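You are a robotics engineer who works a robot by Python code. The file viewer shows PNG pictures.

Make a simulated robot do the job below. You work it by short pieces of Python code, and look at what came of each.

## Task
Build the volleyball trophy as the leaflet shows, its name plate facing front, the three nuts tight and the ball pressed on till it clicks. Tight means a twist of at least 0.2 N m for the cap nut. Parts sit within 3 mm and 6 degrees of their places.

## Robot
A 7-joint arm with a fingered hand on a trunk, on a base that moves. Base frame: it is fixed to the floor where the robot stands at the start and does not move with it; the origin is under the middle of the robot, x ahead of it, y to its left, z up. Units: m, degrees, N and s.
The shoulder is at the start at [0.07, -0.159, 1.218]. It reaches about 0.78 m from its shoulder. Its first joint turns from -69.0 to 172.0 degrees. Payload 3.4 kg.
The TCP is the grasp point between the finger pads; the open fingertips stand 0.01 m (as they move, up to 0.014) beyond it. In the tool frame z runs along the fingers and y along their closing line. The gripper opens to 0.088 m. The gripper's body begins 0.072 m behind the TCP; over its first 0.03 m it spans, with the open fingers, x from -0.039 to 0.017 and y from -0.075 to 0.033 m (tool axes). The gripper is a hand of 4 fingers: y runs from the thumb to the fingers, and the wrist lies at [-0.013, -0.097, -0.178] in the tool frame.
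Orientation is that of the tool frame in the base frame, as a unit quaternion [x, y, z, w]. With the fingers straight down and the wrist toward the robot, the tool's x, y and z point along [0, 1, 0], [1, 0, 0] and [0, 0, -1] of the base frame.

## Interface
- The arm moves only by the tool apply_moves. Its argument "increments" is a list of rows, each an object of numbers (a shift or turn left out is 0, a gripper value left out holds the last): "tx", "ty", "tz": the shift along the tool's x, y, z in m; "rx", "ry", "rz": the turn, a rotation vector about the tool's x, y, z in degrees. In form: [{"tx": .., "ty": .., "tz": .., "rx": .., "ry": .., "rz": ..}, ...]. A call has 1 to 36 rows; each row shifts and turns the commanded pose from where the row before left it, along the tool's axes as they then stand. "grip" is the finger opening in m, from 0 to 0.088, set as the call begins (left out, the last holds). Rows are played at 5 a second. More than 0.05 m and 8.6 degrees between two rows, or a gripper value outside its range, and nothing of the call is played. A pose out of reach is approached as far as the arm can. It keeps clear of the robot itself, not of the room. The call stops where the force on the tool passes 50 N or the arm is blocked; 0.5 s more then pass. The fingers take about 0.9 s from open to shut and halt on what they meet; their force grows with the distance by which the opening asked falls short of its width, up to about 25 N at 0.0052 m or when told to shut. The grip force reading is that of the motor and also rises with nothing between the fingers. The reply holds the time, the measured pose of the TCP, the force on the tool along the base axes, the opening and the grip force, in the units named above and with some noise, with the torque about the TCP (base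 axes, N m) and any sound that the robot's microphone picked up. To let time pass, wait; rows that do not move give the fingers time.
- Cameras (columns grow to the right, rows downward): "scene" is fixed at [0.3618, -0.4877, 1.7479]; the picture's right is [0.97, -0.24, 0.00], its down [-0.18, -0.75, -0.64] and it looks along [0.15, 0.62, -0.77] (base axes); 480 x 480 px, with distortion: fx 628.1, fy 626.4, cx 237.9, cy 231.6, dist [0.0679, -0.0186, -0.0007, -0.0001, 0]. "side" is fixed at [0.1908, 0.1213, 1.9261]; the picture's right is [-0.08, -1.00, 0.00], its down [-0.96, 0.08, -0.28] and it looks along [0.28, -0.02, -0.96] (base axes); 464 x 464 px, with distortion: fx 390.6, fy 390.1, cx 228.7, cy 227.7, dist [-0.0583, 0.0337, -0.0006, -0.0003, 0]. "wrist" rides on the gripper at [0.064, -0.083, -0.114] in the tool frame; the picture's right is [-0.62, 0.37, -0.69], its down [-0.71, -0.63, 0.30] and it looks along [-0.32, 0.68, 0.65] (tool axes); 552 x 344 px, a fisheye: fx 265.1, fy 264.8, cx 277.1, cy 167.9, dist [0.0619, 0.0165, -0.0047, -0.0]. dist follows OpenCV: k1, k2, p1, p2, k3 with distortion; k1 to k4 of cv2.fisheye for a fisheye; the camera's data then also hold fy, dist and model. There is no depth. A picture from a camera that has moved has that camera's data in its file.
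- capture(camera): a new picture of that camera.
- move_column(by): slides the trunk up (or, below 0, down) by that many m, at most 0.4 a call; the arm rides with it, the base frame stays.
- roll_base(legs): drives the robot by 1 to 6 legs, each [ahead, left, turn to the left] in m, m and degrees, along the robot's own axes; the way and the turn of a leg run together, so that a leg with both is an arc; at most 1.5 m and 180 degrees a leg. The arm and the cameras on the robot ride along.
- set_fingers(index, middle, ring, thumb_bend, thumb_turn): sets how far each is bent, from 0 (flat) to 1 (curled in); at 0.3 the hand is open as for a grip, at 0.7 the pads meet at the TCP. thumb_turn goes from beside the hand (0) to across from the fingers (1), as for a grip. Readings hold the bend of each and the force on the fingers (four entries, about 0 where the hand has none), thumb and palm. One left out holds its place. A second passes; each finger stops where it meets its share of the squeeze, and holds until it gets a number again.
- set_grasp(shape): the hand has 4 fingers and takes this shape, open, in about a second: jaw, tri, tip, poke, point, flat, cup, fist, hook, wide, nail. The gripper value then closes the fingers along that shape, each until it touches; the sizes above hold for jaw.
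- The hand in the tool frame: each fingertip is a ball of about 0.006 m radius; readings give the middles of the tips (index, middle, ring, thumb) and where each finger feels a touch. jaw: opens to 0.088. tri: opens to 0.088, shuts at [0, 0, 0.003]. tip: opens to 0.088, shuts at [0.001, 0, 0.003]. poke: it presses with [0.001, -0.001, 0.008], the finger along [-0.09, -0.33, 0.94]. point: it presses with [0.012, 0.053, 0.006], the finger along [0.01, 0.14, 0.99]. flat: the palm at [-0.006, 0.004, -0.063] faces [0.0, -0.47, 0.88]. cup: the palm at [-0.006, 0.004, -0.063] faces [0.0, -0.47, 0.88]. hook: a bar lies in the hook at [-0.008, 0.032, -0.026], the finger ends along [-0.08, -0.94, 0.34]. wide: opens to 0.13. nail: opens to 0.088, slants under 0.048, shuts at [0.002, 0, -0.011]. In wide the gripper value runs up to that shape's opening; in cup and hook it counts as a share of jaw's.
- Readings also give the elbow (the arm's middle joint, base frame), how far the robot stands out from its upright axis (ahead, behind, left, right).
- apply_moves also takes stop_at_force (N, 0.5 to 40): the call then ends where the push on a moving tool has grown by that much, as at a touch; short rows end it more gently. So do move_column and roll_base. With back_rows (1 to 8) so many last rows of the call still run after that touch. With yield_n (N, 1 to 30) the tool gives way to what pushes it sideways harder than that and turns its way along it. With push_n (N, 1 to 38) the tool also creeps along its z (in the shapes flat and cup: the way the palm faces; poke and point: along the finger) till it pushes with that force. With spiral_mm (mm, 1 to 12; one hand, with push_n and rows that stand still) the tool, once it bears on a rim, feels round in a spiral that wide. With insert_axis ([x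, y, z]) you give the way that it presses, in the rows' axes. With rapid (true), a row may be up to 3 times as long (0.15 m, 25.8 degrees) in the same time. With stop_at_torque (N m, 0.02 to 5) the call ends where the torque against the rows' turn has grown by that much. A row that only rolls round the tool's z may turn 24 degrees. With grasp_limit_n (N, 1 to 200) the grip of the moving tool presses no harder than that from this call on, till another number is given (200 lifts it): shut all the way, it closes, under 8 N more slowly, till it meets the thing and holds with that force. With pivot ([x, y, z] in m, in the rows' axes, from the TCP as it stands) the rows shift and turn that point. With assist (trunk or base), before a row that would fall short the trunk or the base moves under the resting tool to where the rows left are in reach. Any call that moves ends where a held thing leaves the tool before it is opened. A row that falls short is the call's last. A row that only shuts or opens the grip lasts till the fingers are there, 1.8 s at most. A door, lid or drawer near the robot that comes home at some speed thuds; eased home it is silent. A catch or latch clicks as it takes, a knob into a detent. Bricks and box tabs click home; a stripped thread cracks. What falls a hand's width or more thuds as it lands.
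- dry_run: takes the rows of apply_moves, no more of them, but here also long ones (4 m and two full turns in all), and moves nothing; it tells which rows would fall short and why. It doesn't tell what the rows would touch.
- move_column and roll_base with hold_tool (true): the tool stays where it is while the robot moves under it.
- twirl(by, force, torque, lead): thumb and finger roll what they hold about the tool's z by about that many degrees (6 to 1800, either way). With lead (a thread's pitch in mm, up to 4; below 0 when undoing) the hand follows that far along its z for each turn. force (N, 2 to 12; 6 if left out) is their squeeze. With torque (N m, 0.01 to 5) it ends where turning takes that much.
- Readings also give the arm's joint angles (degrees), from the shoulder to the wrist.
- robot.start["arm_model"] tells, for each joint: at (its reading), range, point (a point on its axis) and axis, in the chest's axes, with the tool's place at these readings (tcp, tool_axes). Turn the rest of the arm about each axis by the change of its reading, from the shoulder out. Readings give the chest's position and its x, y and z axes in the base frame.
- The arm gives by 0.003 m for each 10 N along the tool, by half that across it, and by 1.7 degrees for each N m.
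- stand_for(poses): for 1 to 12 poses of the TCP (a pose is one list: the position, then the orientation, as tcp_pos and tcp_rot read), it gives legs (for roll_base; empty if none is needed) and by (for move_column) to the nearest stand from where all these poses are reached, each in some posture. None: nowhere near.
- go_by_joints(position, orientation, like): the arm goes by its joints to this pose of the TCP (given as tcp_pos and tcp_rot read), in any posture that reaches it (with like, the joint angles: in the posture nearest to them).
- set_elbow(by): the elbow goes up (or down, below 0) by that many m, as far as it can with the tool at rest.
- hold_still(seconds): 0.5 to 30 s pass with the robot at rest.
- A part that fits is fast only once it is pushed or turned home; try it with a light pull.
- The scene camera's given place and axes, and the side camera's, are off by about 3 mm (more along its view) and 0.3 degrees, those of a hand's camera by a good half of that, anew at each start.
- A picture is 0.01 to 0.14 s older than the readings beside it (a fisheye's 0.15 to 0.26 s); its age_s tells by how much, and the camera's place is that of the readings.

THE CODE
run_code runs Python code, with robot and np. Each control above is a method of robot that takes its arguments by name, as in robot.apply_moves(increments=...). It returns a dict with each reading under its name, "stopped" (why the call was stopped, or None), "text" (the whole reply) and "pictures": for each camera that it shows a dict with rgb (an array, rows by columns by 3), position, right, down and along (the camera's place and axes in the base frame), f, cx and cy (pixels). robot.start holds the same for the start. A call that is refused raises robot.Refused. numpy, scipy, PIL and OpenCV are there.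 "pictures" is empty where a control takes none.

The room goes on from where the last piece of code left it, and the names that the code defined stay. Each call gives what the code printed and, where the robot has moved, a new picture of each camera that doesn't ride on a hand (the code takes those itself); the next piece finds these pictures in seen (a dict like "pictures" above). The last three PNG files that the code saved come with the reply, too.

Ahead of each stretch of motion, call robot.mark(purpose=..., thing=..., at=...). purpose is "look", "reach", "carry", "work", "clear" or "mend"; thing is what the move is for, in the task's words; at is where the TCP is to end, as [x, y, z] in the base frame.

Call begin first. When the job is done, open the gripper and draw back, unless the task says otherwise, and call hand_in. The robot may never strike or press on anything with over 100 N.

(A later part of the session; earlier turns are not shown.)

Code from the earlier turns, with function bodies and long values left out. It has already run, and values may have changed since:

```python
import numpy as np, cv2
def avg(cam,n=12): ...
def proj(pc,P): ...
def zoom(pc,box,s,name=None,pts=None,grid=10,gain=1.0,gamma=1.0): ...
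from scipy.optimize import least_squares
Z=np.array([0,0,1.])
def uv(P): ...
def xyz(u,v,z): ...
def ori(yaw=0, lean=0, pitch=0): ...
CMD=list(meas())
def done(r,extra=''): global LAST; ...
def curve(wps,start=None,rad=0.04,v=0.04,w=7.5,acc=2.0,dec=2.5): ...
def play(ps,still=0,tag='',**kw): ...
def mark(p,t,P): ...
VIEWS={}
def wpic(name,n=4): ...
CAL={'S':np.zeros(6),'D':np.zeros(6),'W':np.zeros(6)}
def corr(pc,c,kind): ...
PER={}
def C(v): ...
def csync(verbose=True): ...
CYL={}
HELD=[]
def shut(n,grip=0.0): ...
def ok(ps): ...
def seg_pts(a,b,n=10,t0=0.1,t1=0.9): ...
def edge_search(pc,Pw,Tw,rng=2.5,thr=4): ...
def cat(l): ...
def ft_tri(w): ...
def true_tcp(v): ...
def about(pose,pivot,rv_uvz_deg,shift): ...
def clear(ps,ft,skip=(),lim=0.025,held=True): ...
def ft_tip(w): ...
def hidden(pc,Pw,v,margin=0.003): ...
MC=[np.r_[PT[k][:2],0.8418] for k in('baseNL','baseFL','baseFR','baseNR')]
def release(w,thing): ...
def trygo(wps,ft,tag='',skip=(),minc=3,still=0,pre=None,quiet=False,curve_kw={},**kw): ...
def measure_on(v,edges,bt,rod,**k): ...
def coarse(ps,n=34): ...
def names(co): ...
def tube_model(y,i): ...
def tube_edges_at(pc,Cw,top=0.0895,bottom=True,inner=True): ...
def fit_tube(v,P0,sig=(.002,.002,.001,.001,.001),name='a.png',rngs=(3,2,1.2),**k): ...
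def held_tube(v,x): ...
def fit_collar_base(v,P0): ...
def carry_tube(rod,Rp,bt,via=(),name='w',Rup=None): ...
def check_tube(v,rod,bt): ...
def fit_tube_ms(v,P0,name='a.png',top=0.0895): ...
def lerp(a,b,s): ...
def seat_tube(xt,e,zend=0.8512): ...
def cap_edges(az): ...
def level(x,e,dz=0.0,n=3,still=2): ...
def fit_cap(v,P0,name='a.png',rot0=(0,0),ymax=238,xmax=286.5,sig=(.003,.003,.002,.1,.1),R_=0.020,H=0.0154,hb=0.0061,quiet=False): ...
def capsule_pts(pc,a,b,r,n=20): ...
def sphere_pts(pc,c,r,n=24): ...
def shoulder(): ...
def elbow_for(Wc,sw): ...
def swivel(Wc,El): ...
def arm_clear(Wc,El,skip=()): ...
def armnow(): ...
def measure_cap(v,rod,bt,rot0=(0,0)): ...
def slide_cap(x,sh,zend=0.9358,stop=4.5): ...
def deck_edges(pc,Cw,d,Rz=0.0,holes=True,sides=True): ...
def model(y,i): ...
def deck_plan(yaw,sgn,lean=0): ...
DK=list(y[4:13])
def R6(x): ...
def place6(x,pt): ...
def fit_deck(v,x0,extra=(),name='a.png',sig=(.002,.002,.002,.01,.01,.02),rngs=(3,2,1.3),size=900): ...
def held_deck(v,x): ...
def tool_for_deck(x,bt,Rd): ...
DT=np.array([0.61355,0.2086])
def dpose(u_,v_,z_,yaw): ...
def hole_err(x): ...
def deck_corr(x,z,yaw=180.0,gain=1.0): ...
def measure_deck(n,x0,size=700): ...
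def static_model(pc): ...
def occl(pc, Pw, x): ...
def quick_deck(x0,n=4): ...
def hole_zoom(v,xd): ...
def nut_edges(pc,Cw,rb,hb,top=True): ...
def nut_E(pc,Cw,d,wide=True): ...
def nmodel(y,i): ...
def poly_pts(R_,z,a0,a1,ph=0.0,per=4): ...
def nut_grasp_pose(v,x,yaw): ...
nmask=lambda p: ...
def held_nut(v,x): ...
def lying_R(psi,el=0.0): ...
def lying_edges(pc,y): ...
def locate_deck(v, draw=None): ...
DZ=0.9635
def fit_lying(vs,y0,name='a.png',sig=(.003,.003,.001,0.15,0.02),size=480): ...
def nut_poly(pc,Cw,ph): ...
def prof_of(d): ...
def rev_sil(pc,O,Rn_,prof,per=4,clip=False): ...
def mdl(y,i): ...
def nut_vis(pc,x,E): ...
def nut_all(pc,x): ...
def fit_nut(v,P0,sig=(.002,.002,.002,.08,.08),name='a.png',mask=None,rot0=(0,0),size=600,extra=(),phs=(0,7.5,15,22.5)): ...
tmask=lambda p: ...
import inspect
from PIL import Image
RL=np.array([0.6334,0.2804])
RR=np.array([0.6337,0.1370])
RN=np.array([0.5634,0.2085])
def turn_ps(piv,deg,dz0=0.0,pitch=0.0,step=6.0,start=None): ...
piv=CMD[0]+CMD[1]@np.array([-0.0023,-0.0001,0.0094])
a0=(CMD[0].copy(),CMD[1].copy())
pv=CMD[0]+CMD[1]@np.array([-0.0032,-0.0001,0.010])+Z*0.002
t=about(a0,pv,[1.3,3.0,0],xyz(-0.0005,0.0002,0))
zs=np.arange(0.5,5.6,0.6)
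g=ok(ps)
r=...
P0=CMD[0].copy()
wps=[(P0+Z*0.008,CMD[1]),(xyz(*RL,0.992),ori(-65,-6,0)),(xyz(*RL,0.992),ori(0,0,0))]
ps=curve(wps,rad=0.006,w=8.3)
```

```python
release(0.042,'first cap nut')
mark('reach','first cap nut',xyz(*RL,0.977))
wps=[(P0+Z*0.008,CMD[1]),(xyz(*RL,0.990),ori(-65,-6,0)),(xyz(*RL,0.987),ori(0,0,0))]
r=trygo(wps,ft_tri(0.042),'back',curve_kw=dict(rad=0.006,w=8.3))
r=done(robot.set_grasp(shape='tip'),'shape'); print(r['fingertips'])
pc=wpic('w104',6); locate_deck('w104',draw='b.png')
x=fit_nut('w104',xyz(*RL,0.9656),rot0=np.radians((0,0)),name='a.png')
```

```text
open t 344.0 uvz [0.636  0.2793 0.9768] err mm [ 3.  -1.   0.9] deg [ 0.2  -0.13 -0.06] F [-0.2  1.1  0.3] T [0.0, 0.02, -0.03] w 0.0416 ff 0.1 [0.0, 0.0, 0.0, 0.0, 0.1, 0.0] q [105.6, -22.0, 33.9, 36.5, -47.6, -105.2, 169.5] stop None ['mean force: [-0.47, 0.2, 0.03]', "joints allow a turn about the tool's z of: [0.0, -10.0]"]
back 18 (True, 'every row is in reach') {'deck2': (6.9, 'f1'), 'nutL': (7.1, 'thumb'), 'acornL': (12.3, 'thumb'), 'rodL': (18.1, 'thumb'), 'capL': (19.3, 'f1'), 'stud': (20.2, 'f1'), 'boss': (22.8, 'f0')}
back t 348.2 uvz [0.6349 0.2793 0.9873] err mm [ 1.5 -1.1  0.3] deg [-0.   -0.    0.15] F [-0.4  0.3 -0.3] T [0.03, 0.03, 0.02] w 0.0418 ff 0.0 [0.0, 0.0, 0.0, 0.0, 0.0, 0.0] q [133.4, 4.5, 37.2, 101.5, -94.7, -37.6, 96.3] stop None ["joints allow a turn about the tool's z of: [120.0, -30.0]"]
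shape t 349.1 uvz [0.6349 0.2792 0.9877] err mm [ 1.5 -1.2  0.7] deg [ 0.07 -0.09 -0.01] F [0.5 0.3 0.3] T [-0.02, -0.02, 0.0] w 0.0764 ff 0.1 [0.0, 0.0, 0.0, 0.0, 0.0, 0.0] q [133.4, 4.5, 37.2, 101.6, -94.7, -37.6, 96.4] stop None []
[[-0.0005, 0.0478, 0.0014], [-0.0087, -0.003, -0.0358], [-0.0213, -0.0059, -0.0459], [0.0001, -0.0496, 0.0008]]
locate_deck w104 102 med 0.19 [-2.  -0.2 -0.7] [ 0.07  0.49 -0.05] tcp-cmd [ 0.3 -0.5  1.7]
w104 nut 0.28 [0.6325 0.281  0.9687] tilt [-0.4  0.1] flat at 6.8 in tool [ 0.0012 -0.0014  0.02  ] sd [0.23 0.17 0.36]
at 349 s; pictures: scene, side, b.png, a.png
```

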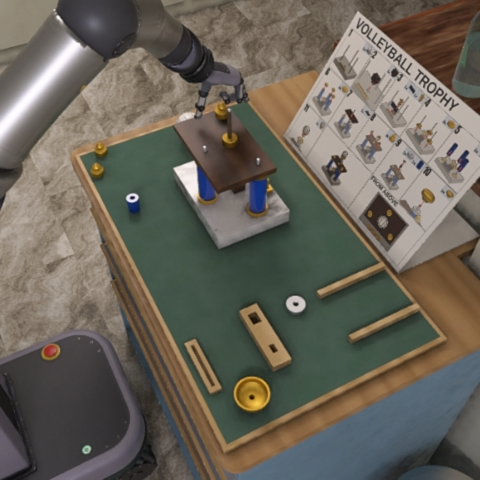

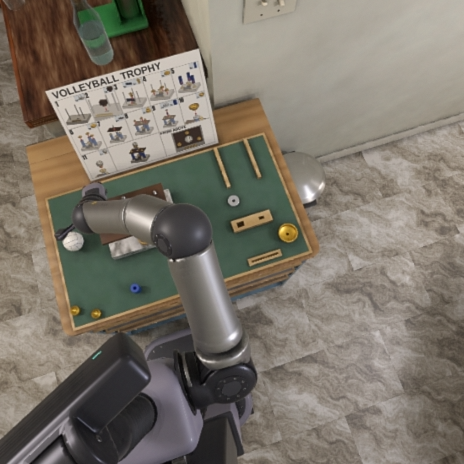

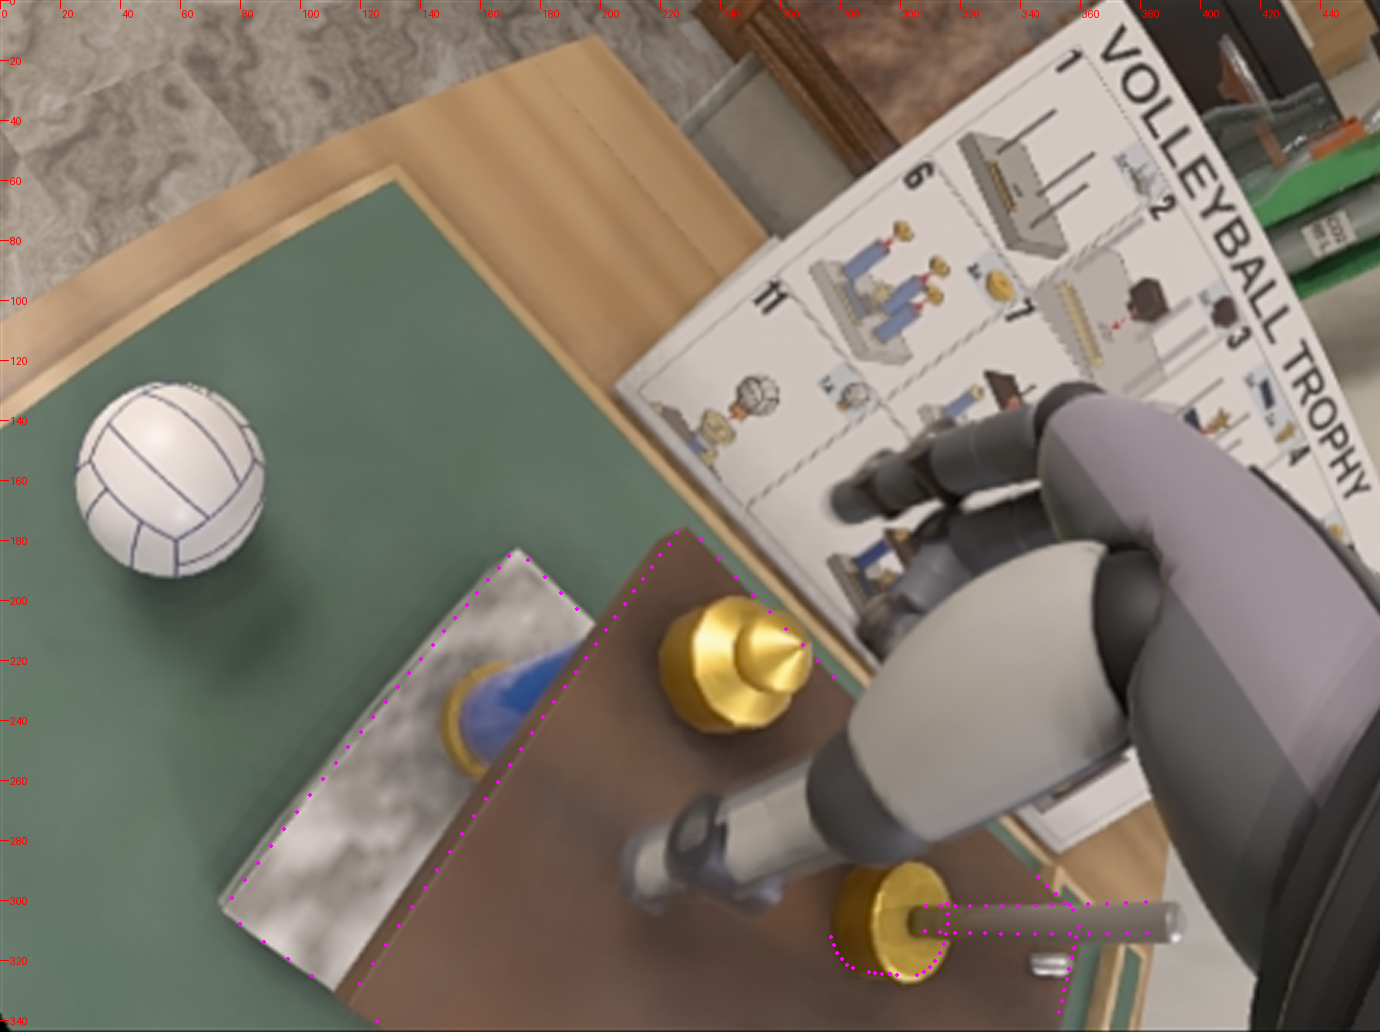

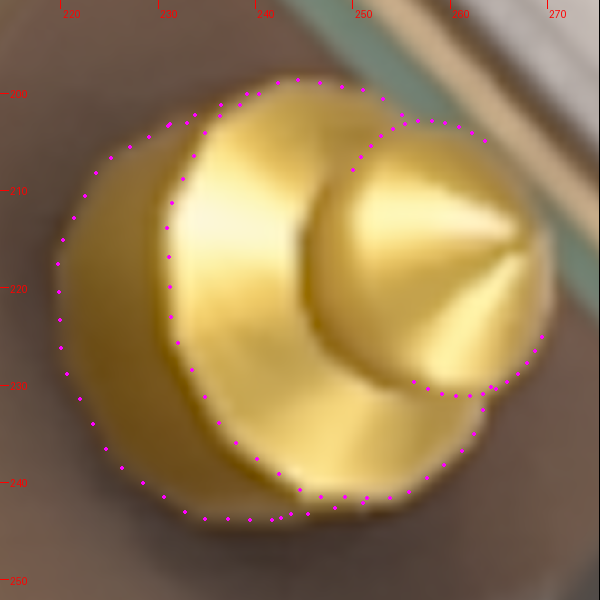

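```python
def locate_deck2(v,draw=None,rngs=(6,4,2.5,1.8,1.2),reset=True,sp=(0.0015,0.15)):
    pc=VIEWS[v]; xD=np.r_[DT,DZ,0,0,np.radians(180.05)]
    if reset: PER[v]=np.zeros(6)
    x=PER.get(v,np.zeros(6)); sP=np.r_[[sp[0]]*3,[np.radians(sp[1])]*3]
    Pw,Tw=place6(xD,deck_edges(C(v),xyz(*xD[:3]),DK,Rz=180,holes=False,sides=False)); P2,T2=cat([seg_pts(MC[i],MC[(i+1)%4],24,0.03,0.97) for i in range(4)]); k2=~occl(C(v),P2,xD)
    Pw=np.vstack([Pw,P2[k2]]); Tw=np.vstack([Tw,T2[k2]])
    p=proj(C(v),Pw); kp=~hidden(C(v),Pw,v)&(p[:,0]>3)&(p[:,0]<548)&(p[:,1]>3)&(p[:,1]<340)&(((Pw-pc['position'])@pc['along'])>0.01); Pw=Pw[kp];Tw=Tw[kp]
    for rng in rngs:
        q,n,g=edge_search(corr(pc,CAL['W']+x,0),Pw,Tw,rng,6)
        o=least_squares(lambda y:np.r_[((proj(corr(pc,CAL['W']+y,0),Pw)-q)*n).sum(1)[g]/(0.45*max(1,rng/2)),y/sP],x,x_scale=0.001,loss='cauchy'); x=o.x
    PER[v]=x; print('locate_deck',v,g.sum(),'med',np.round(np.median(np.abs(o.fun[:g.sum()]))*0.45,2),np.round(x[:3]*1000,1),np.round(np.degrees(x[3:]),2),'tcp-cmd',np.round(uv(true_tcp(v)[0]-pc['cmd'][0])*1000,1))
    if draw: zoom(C(v),(0,0,460,344),3,draw,pts=Pw,gamma=0.75,grid=20)
pc=wpic('w105',8); locate_deck2('w105',draw='b.png')
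x=fit_nut('w105',xyz(*RL,0.9656),rot0=np.radians((0,0)),name='a.png')
print(np.round(uv(pc['position']-VIEWS['w104']['position'])*1000,2))
```

```text
locate_deck w105 101 med 0.15 [-0.8  2.7  4. ] [ 0.14  0.25 -0.01] tcp-cmd [ 2.  -4.3 -1.9]
w105 nut 0.27 [0.634  0.2773 0.9653] tilt [-0.   0.3] flat at 7.2 in tool [ 0.0012 -0.0015  0.0199] sd [0.22 0.17 0.34]
[-0.1   0.02 -0.1 ]
at 351 s; pictures: b.png, a.png
```

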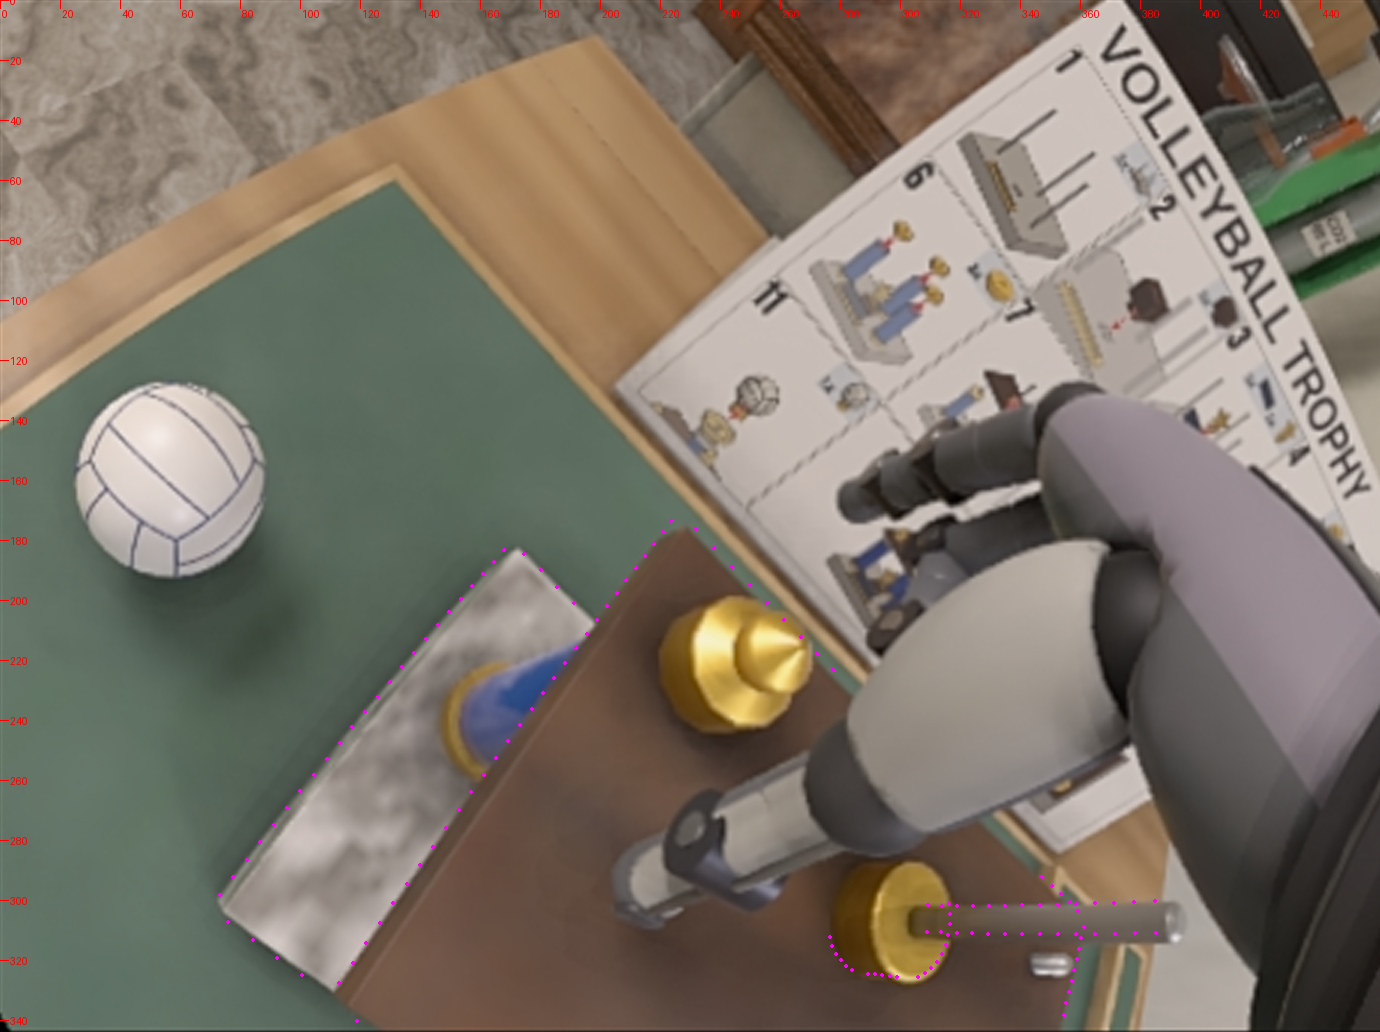

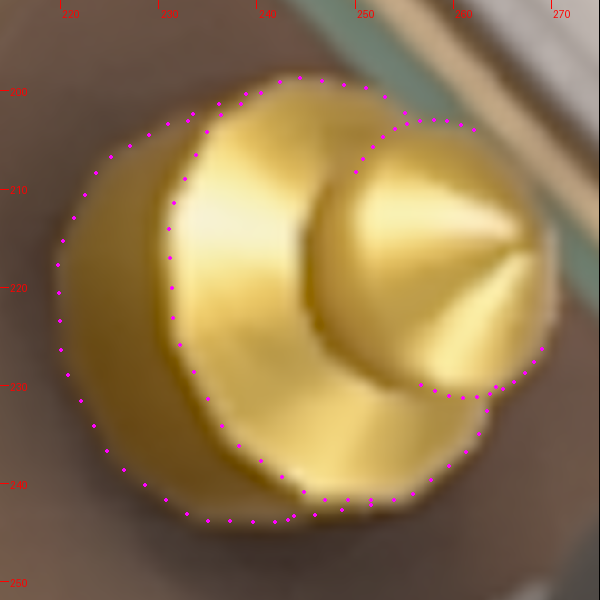

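```python
locate_deck2('w105',rngs=(2,1.5,1.2))
t=(CMD[0]+CMD[1]@np.array([0.0006,-0.0008,0.0090]),CMD[1])
ps=[lerp(CMD,t,s) for s in (0.25,0.6,0.85,1.0)]; print(ok(ps))
r=play(ps,still=2,tag='down',grip=0.036,stop_at_force=5)
print(r['fingertips'])
pc=wpic('w106',6); locate_deck2('w106',rngs=(2,1.5,1.2),draw='b.png')
x=fit_nut('w106',true_tcp('w106')[0]+true_tcp('w106')[1]@np.array([0.0005,-0.0007,0.011]),mask=tmask,rot0=np.radians((0,0)),name='a.png')
```

```text
locate_deck w105 100 med 0.18 [-2.  -0.1 -0.8] [ 0.11  0.5  -0.06] tcp-cmd [ 0.2 -0.4  1.7]
(True, 'every row is in reach')
down t 354.9 uvz [0.6333 0.28   0.9788] err mm [ 0.7 -1.   0.8] deg [ 0.07 -0.09 -0.01] F [-0.1  0.1 -0.1] T [0.03, -0.03, -0.01] w 0.0357 ff 0.0 [0.0, 0.1, 0.1, 0.0, 0.1, 0.0] q [132.5, 3.8, 36.5, 101.5, -96.3, -36.9, 98.3] stop None ['mean force: [0.01, -0.16, 0.11]', "joints allow a turn about the tool's z of: [120.0, -30.0]"]
[[0.0002, 0.0228, 0.0029], [-0.0078, -0.0032, -0.0403], [-0.0213, -0.0059, -0.0459], [-0.0001, -0.0251, 0.0025]]
locate_deck w106 123 med 0.28 [-0.7  0.4 -0.6] [0.04 0.49 0.05] tcp-cmd [ 1.6 -1.2  0.7]
w106 nut 0.26 [0.6336 0.2802 0.9662] tilt [ 0.2 -0.3] flat at 8.3 in tool [ 0.0004 -0.0007  0.0125] sd [0.44 0.22 0.49]
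at 355 s; pictures: scene, side, b.png, a.png
```

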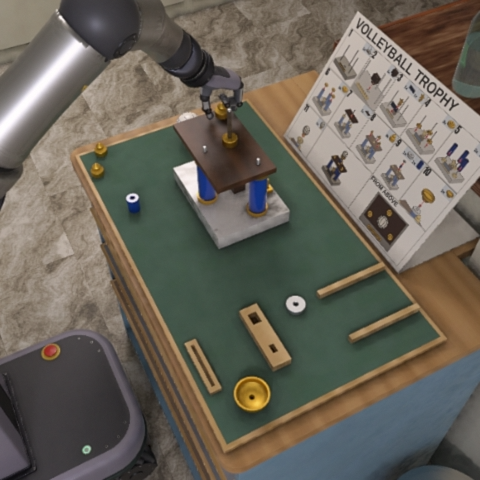

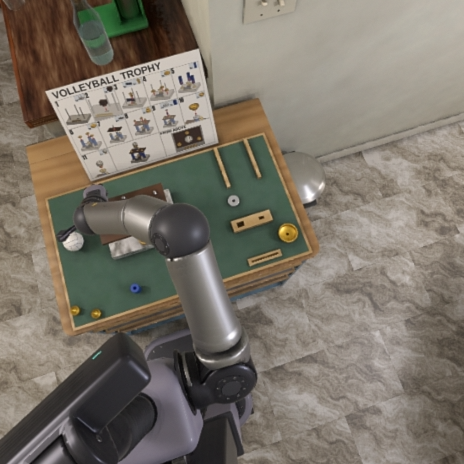

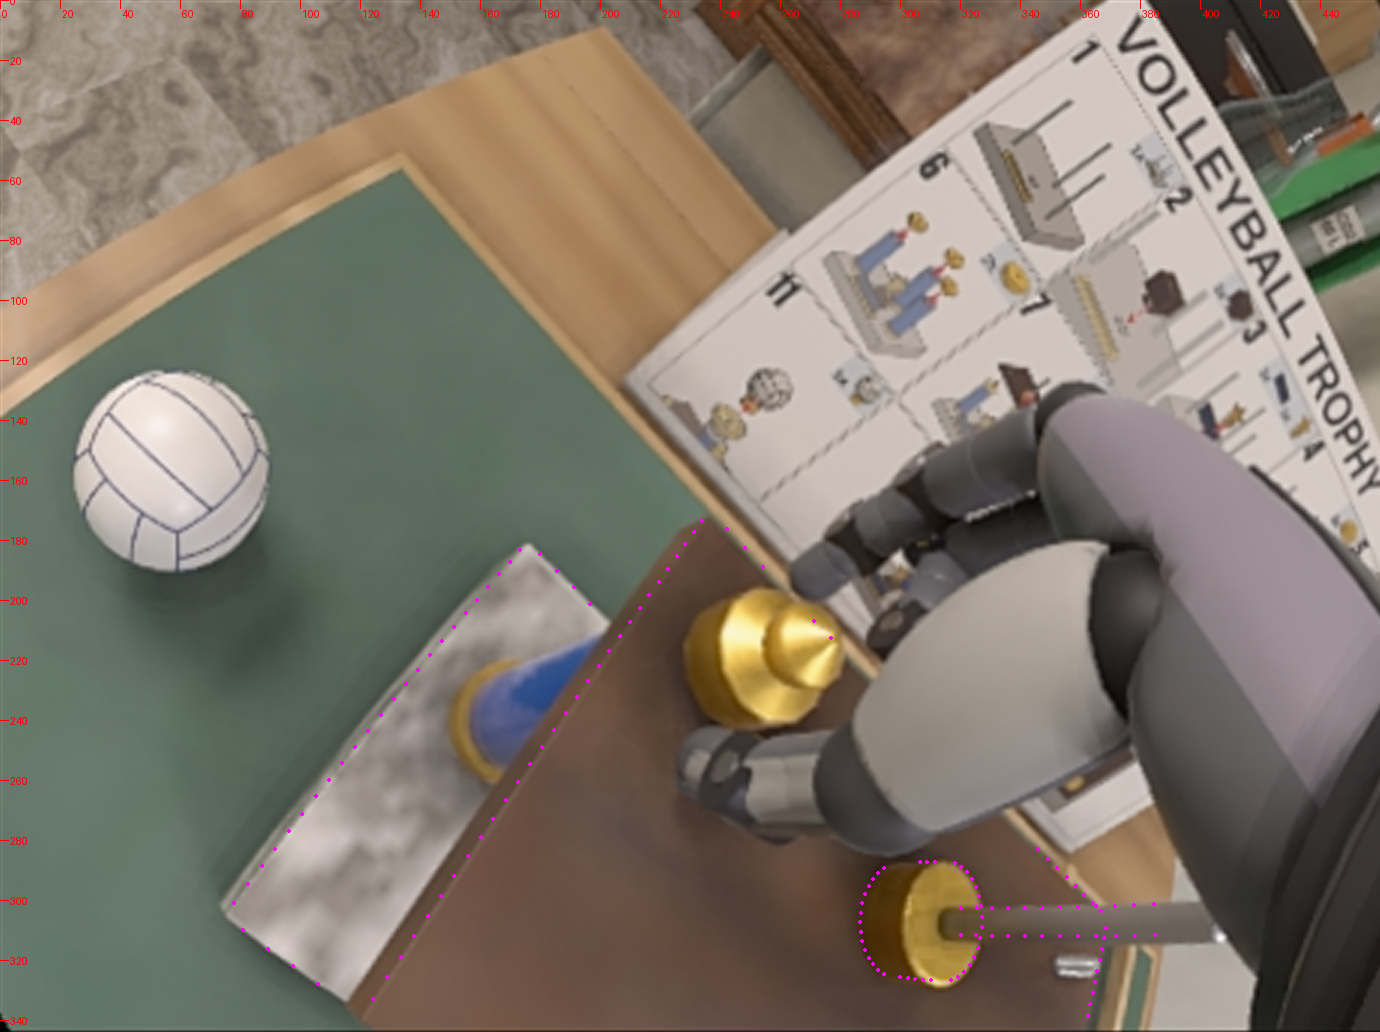

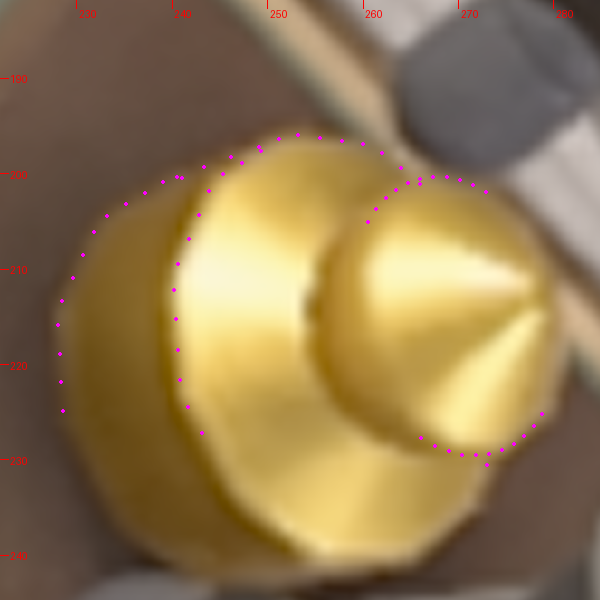

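```python
mark('work','first cap nut',CMD[0]-Z*0.002)
r=done(robot.twirl(by=360,force=6,torque=0.27,lead=2.0),'twirl'); print(r['text']); csync()
pc=wpic('w107',6); locate_deck2('w107',rngs=(2,1.5,1.2))
x=fit_nut('w107',true_tcp('w107')[0]+true_tcp('w107')[1]@np.array([0.0005,-0.0007,0.012]),mask=tmask,rot0=np.radians((0,0)),name='a.png')
```

```text
twirl t 377.9 uvz [0.634  0.2797 0.9775] err mm [ 1.4 -1.3 -0.5] deg [ 0.07 -0.09 -0.01] F [ 0.2 -0.4  0.1] T [0.0, -0.01, 0.01] w 0.022 ff 0.1 [0.0, 0.0, 0.1, 0.1, 0.0, 0.1] q [132.4, 3.6, 36.4, 101.6, -96.7, -36.8, 98.8] stop None ['mean force: [-0.07, -0.03, 0.07]', 'fingers rolled: 361.0', 'strokes: 10']
time: 377.9
tcp_pos: [0.5512, 0.42, 0.9775]
tcp_rot: [0.619, 0.785, 0.001, 0.0]
contact_force: [0.3, -0.3, 0.1]
mean force: [-0.07, -0.03, 0.07]
ft_torque: [0.0, -0.01, 0.01]
gripper_width: 0.022
finger_force: 0.1
shape: tip
bend: [0.58, 0.96, 0.97, 0.64, 1.0]
finger forces: [0.0, 0.0, 0.1, 0.1, 0.0, 0.1]
fingertips: [[0.0084, 0.0178, 0.0042], [-0.0076, -0.002, -0.043], [-0.0208, -0.0055, -0.0477], [-0.0074, -0.0206, 0.0035]]
joint angles: [132.4, 3.6, 36.4, 101.6, -96.7, -36.8, 98.8]
elbow: [0.3606, 0.1806, 1.3409]
trunk travel left (down, up): [-0.793, 0.047]
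robot x, y, heading: [0.0396, 0.2692, 13.5]
stands out: [0.574, 0.251, 0.257, 0.261]
chest position: [0.0391, 0.2673, 1.1699]
chest axes: [[0.9719, 0.2355, -0.0007], [-0.2355, 0.9719, 0.0005], [0.0008, -0.0003, 1.0]]
fingers rolled: 361.0
strokes: 10
csync [ 2.5 -0.7 -0.8] [ 0.09 -0.08 -0.08] 0.0019 20
locate_deck w107 114 med 0.22 [-0.6  0.7  0.6] [-0.08  0.28 -0.18] tcp-cmd [ 1.8 -1.1 -1.7]
w107 nut 0.25 [0.6341 0.2806 0.9658] tilt [-0.1 -0.4] flat at 27.4 in tool [ 0.0007 -0.0004  0.0106] sd [0.4  0.21 0.47]
at 378 s; pictures: scene, side, a.png
```

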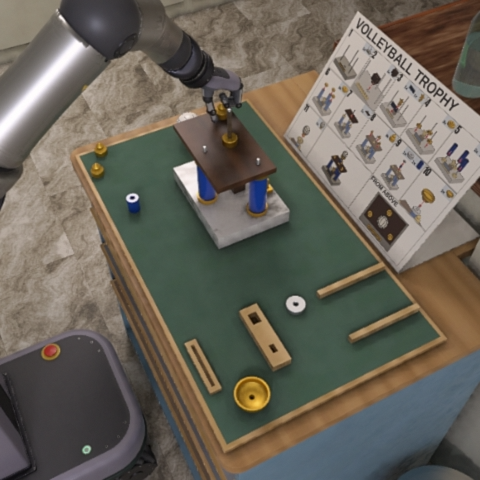

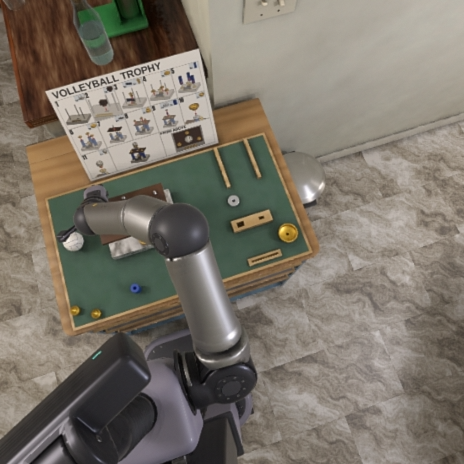

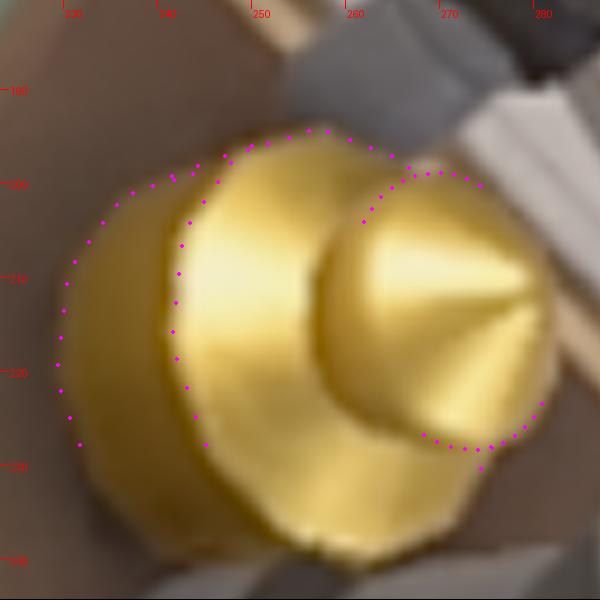

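```python
def nut_z(v,c,z0=0.965,mask=None,name=None):
    return fit_nut(v,xyz(*c,z0),sig=(.0002,.0002,.003,.004,.004),mask=mask,name=name)
for v in ('w105','w106','w107'):
    nut_z(v,RL+[0.0002,-0.0001],mask=None if v!='w107' else (lambda p:p[:,1]<236))
a=zoom(VIEWS['w106'],(190,160,340,335),4.5,gamma=0.7); b=zoom(VIEWS['w107'],(190,160,340,335),4.5,gamma=0.7)
im=Image.new('RGB',(a.width*2,a.height)); im.paste(a,(0,0)); im.paste(b,(a.width,0)); im.save('a.png')
sc=avg('scene',10); VIEWS['s107']=sc; p=proj(C('s107'),xyz(*RL,0.97)[None])[0]; print(p)
zoom(C('s107'),(p[0]-30,p[1]-25,p[0]+30,p[1]+35),12,'b.png',gamma=0.7)
```

```text
w105 nut 0.27 [0.6324 0.281  0.9686] tilt [ 0.  -0.1] flat at 7.5 in tool [ 0.0012 -0.0014  0.0201] sd [0.13 0.1  0.22]
w106 nut 0.25 [0.633  0.2805 0.967 ] tilt [-0.1  0.2] flat at 6.8 in tool [ 0.0007 -0.0013  0.0117] sd [0.15 0.11 0.24]
w107 nut 0.23 [0.6339 0.2807 0.9659] tilt [-0.1 -0. ] flat at 27.0 in tool [ 0.0008 -0.0006  0.0104] sd [0.14 0.1  0.2 ]
[221.63553006 113.19365624]
at 378 s; pictures: a.png, b.png
```

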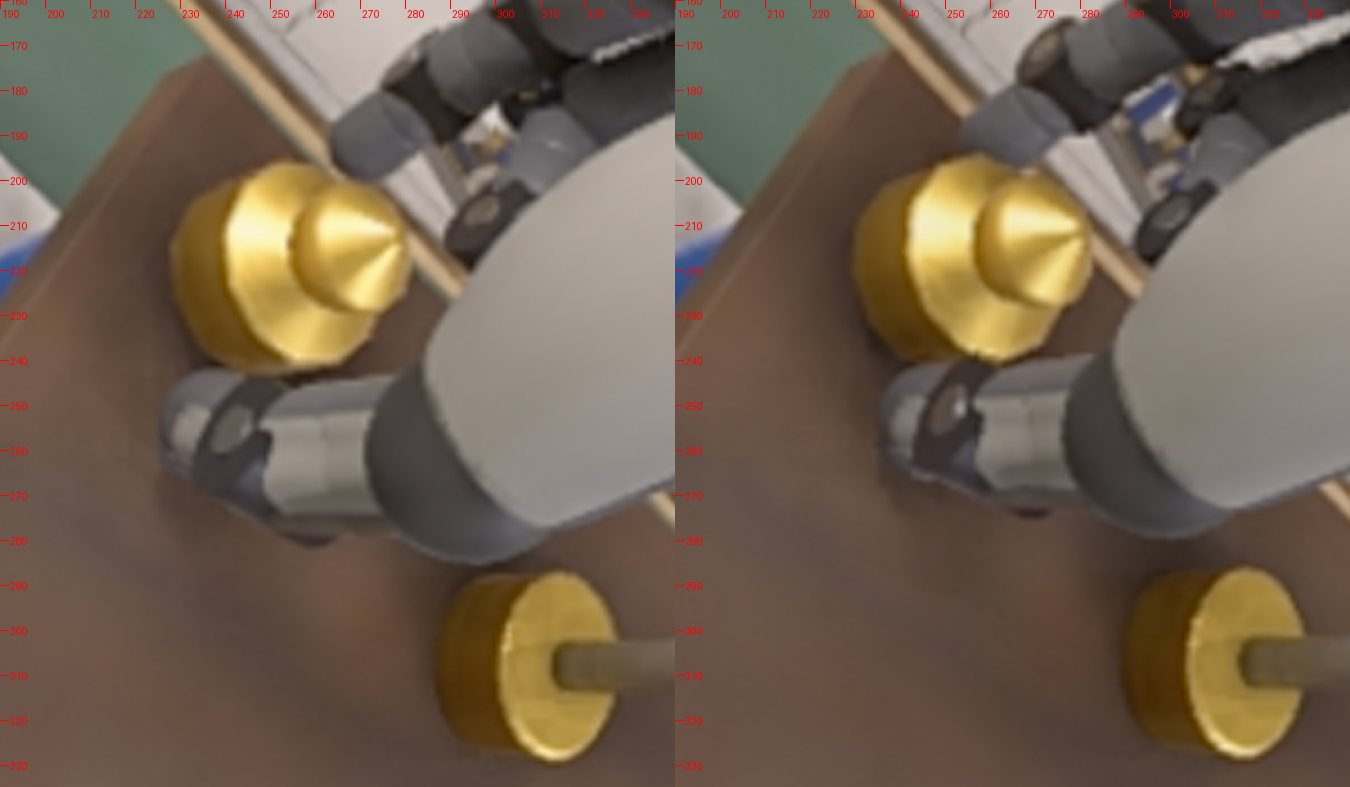

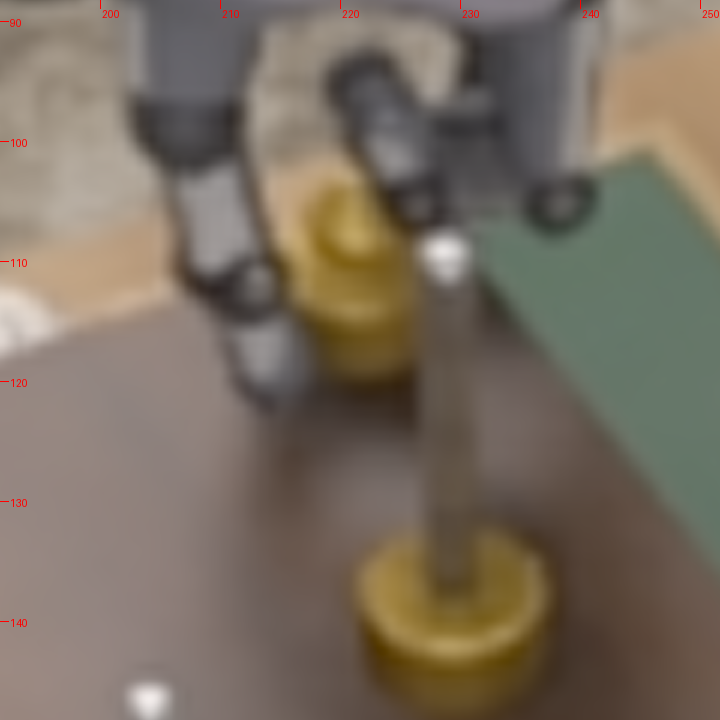

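```python
def gray(v): 
    pc=VIEWS[v]; return pc.get('rgbf',pc['rgb'].astype(np.float32))
def patch_shift(va,vb,c,h):
    A=gray(va).astype(np.float32); B=gray(vb).astype(np.float32)
    x0,y0=int(c[0]-h),int(c[1]-h); T=A[y0:y0+2*h+1,x0:x0+2*h+1]
    yy,xx=np.mgrid[y0:y0+2*h+1,x0:x0+2*h+1].astype(np.float32)
    def f(p):
        W_=cv2.remap(B,xx+np.float32(p[0]),yy+np.float32(p[1]),cv2.INTER_CUBIC)
        return (W_*p[2]-T).ravel()
    best=min(((np.sum(f([a,b,1])**2),a,b) for a in np.arange(-6,6.1,0.25) for b in np.arange(-4,4.1,0.25)))
    g=min(((np.sum(f([a,b,1])**2),a,b) for a in best[1]+np.arange(-.25,.26,1/32) for b in best[2]+np.arange(-.25,.26,1/32)))
    return np.array(g[1:]),np.sqrt(g[0]/T.size)
def sink(va,vb,c,zn=0.966,feats=None):
    pa=C(va); F=feats or [xyz(DT[0],DT[1],0.9775),xyz(.6588,.3034,DZ),xyz(*RN,0.972),xyz(*RR,0.972)]+[np.array(m) for m in MC]
    Ps=[];D=[]
    for P in F:
        p=proj(pa,P[None])[0]
        if not(12<p[0]<540 and 12<p[1]<332) or hidden(pa,P[None],va)[0]: continue
        d,e=patch_shift(va,vb,p,7 if len(Ps) else 10); print('  feat',np.round(p),np.round(d,2),round(e,1))
        if e<9: Ps.append(P);D.append(d)
    Ps=np.array(Ps);D=np.array(D)
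    o=least_squares(lambda t:np.r_[((proj(pa,Ps-t[:3]+np.cross(t[3:],Ps-pa['position']))-proj(pa,Ps))-D).ravel()/0.1,t[3:]/np.radians(0.05),t[:3]/0.003],np.zeros(6),x_scale=0.001,loss='soft_l1'); t=o.x
    Pn=xyz(*c,zn+0.024); p=proj(pa,Pn[None])[0]; d,e=patch_shift(va,vb,p,8)
    pred=proj(pa,(Pn-t[:3]+np.cross(t[3:],Pn-pa['position']))[None])[0]-p; Jz=(proj(pa,(Pn+Z*0.001)[None])[0]-p)
    print('cam moved',np.round(uv(t[:3])*1000,2),'res',np.round(np.abs(o.fun[:-6]).mean()*0.1,2),'nut shift',np.round(d,2),round(e,1),'static',np.round(pred,2),'Jz',np.round(Jz,2),'=> dz mm',round(float((d-pred)@Jz/(Jz@Jz)),2))
sink('w106','w107',RL)
```

```text
feat [316. 307.] [ 2.59 -0.88] 6.2
  feat [237. 170.] [ 0.91 -1.31] 9.0
  feat [362. 321.] [ 1.94 -0.69] 15.8
  feat [ 75. 305.] [ 0.59 -0.5 ] 6.0
  feat [176. 180.] [ 1.28 -0.94] 5.7
cam moved [-0.76 -0.08 -1.96] res 0.03 nut shift [ 1.53 -1.28] 14.0 static [ 2.92 -1.68] Jz [ 1.24 -0.35] => dz mm -1.12
at 378 s; pictures: none, as the robot has not moved
```

```python
CMD[0]=CMD[0]-Z*0.002
mark('work','first cap nut',CMD[0]-Z*0.001)
r=done(robot.twirl(by=1040,force=6,torque=0.27,lead=0.5),'twirl'); print(r['text']); csync()
pc=wpic('w108',6); locate_deck2('w108',rngs=(2,1.5,1.2))
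x=fit_nut('w108',true_tcp('w108')[0]+true_tcp('w108')[1]@np.array([0.0005,-0.0007,0.011]),mask=tmask,rot0=np.radians((0,0)),name='a.png')
sink('w107','w108',RL)
```

```text
twirl t 446.5 uvz [0.6332 0.2807 0.9747] err mm [ 0.6 -0.3 -1.3] deg [  0.52   0.11 -46.01] F [-2.4 -0.5  6.4] T [-0.1, -0.13, -0.08] w 0.0274 ff 0.0 [0.0, 0.1, 0.1, 0.0, 0.1, 0.0] q [109.0, 6.0, 63.0, 85.4, -100.0, -87.0, 124.1] stop None ['mean force: [-0.06, -0.64, 4.28]', 'fingers rolled: 1040.0', 'strokes: 26']
time: 446.5
tcp_pos: [0.5502, 0.4208, 0.9747]
tcp_rot: [0.877, 0.481, 0.002, -0.004]
contact_force: [-2.2, -1.0, 6.4]
mean force: [-0.06, -0.64, 4.28]
ft_torque: [-0.1, -0.13, -0.08]
gripper_width: 0.0274
finger_force: 0.0
shape: tip
bend: [0.55, 0.93, 0.95, 0.58, 1.0]
finger forces: [0.0, 0.1, 0.1, 0.0, 0.1, 0.0]
fingertips: [[0.0003, 0.0204, 0.0039], [-0.0072, -0.0037, -0.0405], [-0.0212, -0.0061, -0.0471], [-0.0003, -0.0216, 0.003]]
joint angles: [109.0, 6.0, 63.0, 85.4, -100.0, -87.0, 124.1]
elbow: [0.4069, 0.191, 1.2512]
trunk travel left (down, up): [-0.794, 0.046]
robot x, y, heading: [0.0396, 0.2692, 13.5]
stands out: [0.568, 0.251, 0.257, 0.261]
chest position: [0.0393, 0.2683, 1.1713]
chest axes: [[0.9719, 0.2355, 0.0], [-0.2355, 0.9719, 0.0008], [0.0002, -0.0007, 1.0]]
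fingers rolled: 1040.0
strokes: 26
csync [ 1.6 -0.4 -3.1] [  0.48   0.11 -46.21] 0.0009 20
locate_deck w108 89 med 0.11 [-0.2 -2.4 -0.3] [-0.48  0.09 -0.08] tcp-cmd [-0.1 -1.   0.6]
w108 nut 0.27 [0.6349 0.2794 0.9629] tilt [-1.7 -0.5] flat at 0.8 in tool [0.0005 0.0008 0.0106] sd [0.15 0.35 0.4 ]
  feat [318. 307.] [-6.25 -4.25] 38.1
  feat [239. 169.] [-6.25 -4.25] 34.7
  feat [364. 321.] [-6.25 -4.25] 49.7
  feat [ 75. 305.] [6.25 4.25] 34.3
  feat [177. 179.] [ 6.25 -0.94] 32.2
  feat [296. 289.] [-6.25 -4.25] 37.0
Traceback (most recent call last):
  File "code200", line 6, in <module>
    sink('w107','w108',RL)
    ~~~~^^^^^^^^^^^^^^^^^^
  File "code199", line 22, in sink
    o=least_squares(lambda t:np.r_[((proj(pa,Ps-t[:3]+np.cross(t[3:],Ps-pa['position']))-proj(pa,Ps))-D).ravel()/0.1,t[3:]/np.radians(0.05),t[:3]/0.003],np.zeros(6),x_scale=0.001,loss='soft_l1'); t=o.x
  File "code199", line 22, in <lambda>
    o=least_squares(lambda t:np.r_[((proj(pa,Ps-t[:3]+np.cross(t[3:],Ps-pa['position']))-proj(pa,Ps))-D).ravel()/0.1,t[3:]/np.radians(0.05),t[:3]/0.003],np.zeros(6),x_scale=0.001,loss='soft_l1'); t=o.x
                                             ~~^~~~~~
ValueError: operands could not be broadcast together with shapes (0,) (3,)
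at 446 s; pictures: scene, side, a.png
```

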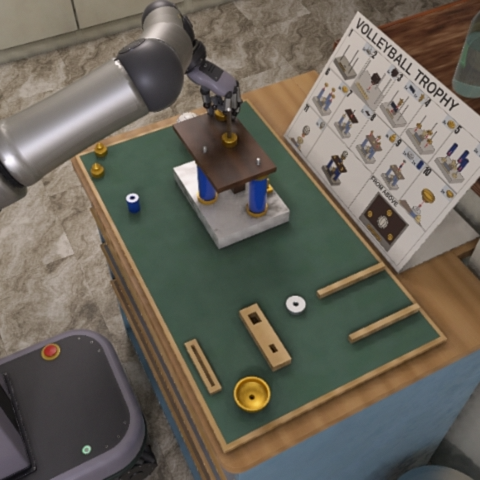

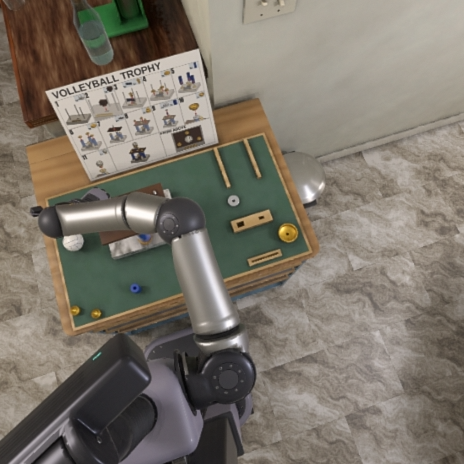

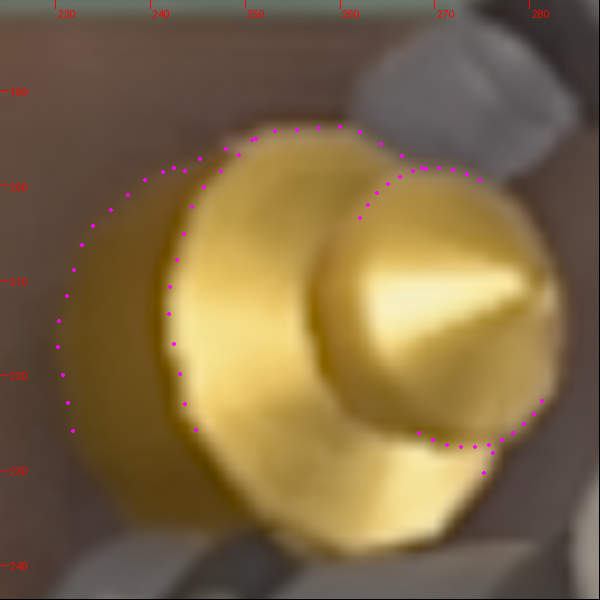

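```python
mark('work','first cap nut',CMD[0]+Z*0.002)
t=(CMD[0]+Z*0.0024,CMD[1]); r=play([lerp(CMD,t,0.6),t],still=2,tag='unload')
r=shut(18)
r=done(robot.hold_still(seconds=0.5),'hold')
piv=CMD[0]+CMD[1]@np.array([0.0005,0.0,0.0])
a0=(CMD[0].copy(),CMD[1].copy()); ps=[about(a0,piv,[0,0,-d],np.zeros(3)) for d in np.arange(1.2,30.1,1.2)]; print(ok(ps),clear(ps,ft_tip(0.026),held=False,skip=('nutL',)))
r=play(ps,tag='tighten',stop_at_torque=0.25); print(r['text'])
if r['stopped']: csync()
```

```text
unload t 447.4 uvz [0.6346 0.2801 0.9749] err mm [ 0.4 -0.5 -0.4] deg [0.11 0.13 0.2 ] F [-0.6 -0.4  0. ] T [0.02, 0.02, -0.01] w 0.0266 ff 0.0 [0.0, 0.0, 0.1, 0.0, 0.0, 0.0] q [109.3, 6.1, 63.1, 85.5, -99.7, -87.0, 123.9] stop None ['mean force: [0.04, -0.08, 0.26]', "joints allow a turn about the tool's z of: [70.0, -200.0]"]
shut t 448.8 uvz [0.6348 0.2806 0.9745] err mm [ 0.6 -0.  -0.8] deg [ 0.03 -0.01  0.36] F [ 0.   0.9 -0.3] T [-0.03, -0.02, 0.03] w 0.0163 ff 17.9 [17.8, 0.1, 0.0, 0.0, 18.9, 0.0] q [109.3, 6.1, 63.1, 85.5, -99.8, -87.0, 123.9] stop None ['mean force: [-0.65, 0.69, 0.28]', 'touch: [[-0.0013, 0.0137, 0.0022], -, -, [0.0001, -0.0129, 0.0022]]', "joints allow a turn about the tool's z of: [70.0, -200.0]"]
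[[-0.0005, 0.0147, 0.0034], [-0.0071, -0.0031, -0.0462], [-0.0209, -0.0059, -0.0512], [-0.0008, -0.0158, 0.0031]]
hold t 449.3 uvz [0.6348 0.2806 0.9746] err mm [ 0.6 -0.  -0.7] deg [ 0.03 -0.01  0.36] F [0.  1.3 0.2] T [-0.03, -0.04, 0.04] w 0.0163 ff 18.2 [17.7, 0.0, 0.1, 0.1, 19.1, 0.0] q [109.3, 6.1, 63.1, 85.5, -99.8, -87.0, 123.9] stop None ['mean force: [-0.26, 0.74, -0.21]', 'touch: [[-0.0004, 0.0129, 0.0031], -, -, [-0.0005, -0.0125, 0.002]]']
(True, 'every row is in reach') {'acornL': (0.2, 'f1'), 'deck2': (1.7, 'f0'), 'rodL': (9.8, 'thumb'), 'capL': (12.7, 'f0'), 'tubeL': (23.3, 'f0')}
tighten t 454.4 uvz [0.6346 0.2804 0.9746] err mm [ 0.5 -0.4 -0.7] deg [ 0.06 -0.08 13.93] F [-1.2 -0.2 -0.4] T [0.0, -0.08, 0.23] w 0.0166 ff 18.7 [22.2, 0.0, 0.1, 0.0, 23.3, 0.1] q [107.8, 0.7, 62.6, 76.0, -92.7, -93.9, 133.2] stop stopped in row 15: the torque grew by the amount asked; the commanded pose is now the measured one ['touch: [[0.0023, 0.013, 0.0029], -, -, [-0.0012, -0.013, 0.0014]]', "joints allow a turn about the tool's z of: [60.0, -210.0]", 'stopped in row 15: the torque grew by the amount asked; the commanded pose is now the measured one']
time: 454.4
tcp_pos: [0.5516, 0.4208, 0.9746]
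tcp_rot: [0.936, 0.352, 0.003, -0.004]
contact_force: [-1.1, -0.5, -0.4]
ft_torque: [0.0, -0.08, 0.23]
gripper_width: 0.0166
finger_force: 18.7
shape: tip
bend: [0.61, 1.0, 1.0, 0.62, 1.0]
finger forces: [22.2, 0.0, 0.1, 0.0, 23.3, 0.1]
fingertips: [[0.0028, 0.0147, 0.0044], [-0.0069, -0.0017, -0.0488], [-0.0214, -0.0036, -0.0552], [-0.0017, -0.0166, 0.0033]]
touch: [[0.0023, 0.013, 0.0029], -, -, [-0.0012, -0.013, 0.0014]]
joint angles: [107.8, 0.7, 62.6, 76.0, -92.7, -93.9, 133.2]
elbow: [0.4034, 0.2156, 1.2431]
joints allow a turn about the tool's z of: [60.0, -210.0]
trunk travel left (down, up): [-0.794, 0.046]
robot x, y, heading: [0.0397, 0.2692, 13.5]
stands out: [0.565, 0.251, 0.257, 0.261]
chest position: [0.04, 0.2676, 1.1709]
chest axes: [[0.9719, 0.2354, -0.0009], [-0.2354, 0.9719, 0.0005], [0.001, -0.0002, 1.0]]
stopped in row 15: the torque grew by the amount asked; the commanded pose is now the measured one
csync [-0.8  0.5  0.6] [-0.09  0.03 -0.59] 0.0011 20
at 454 s; pictures: scene, side
```

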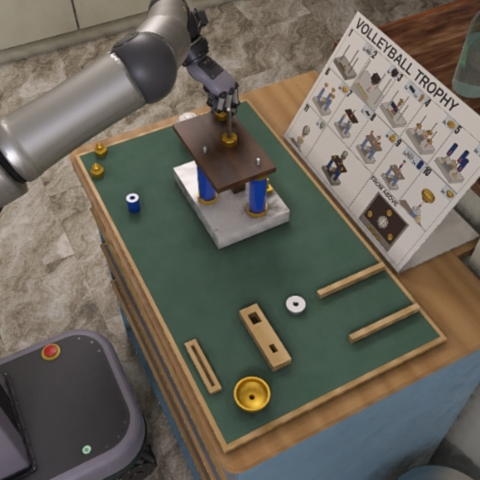

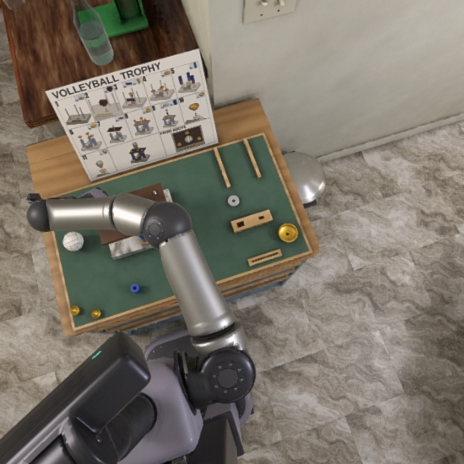

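```python
r=robot.capture(camera='wrist'); print(r.keys()); print(r['text'][:400])
def torq(n=10):
    T=[];F=[]
    for i in range(n):
        r=robot.capture(camera='wrist')
        if 'ft_torque' not in r: return None
        T.append(r['ft_torque']); F.append(r['contact_force'])
    T=np.array(T); print('T',np.round(T.mean(0),3),'sd',np.round(T.std(0),3),'F',np.round(uv(np.mean(F,0)),2)); return T.mean(0)
torq(12)
pc=wpic('w109',6); locate_deck2('w109',rngs=(2,1.5,1.2),draw='b.png')
x=fit_nut('w109',true_tcp('w109')[0]+true_tcp('w109')[1]@np.array([0.0005,0,0.011]),mask=tmask,rot0=np.radians((0,0)),name='a.png')
```

```text
dict_keys(['stopped', 'text', 'taken', 'pictures'])
taken
locate_deck w109 102 med 0.18 [-0.1 -2.6  1.9] [-0.75  0.18  0.03] tcp-cmd [ 0.9 -1.2 -0.7]
w109 nut 0.22 [0.6344 0.2787 0.9625] tilt [-2.1  0.7] flat at 0.0 in tool [-0.0008  0.0009  0.012 ] sd [0.08 0.36 0.41]
at 454 s; pictures: b.png, a.png
```

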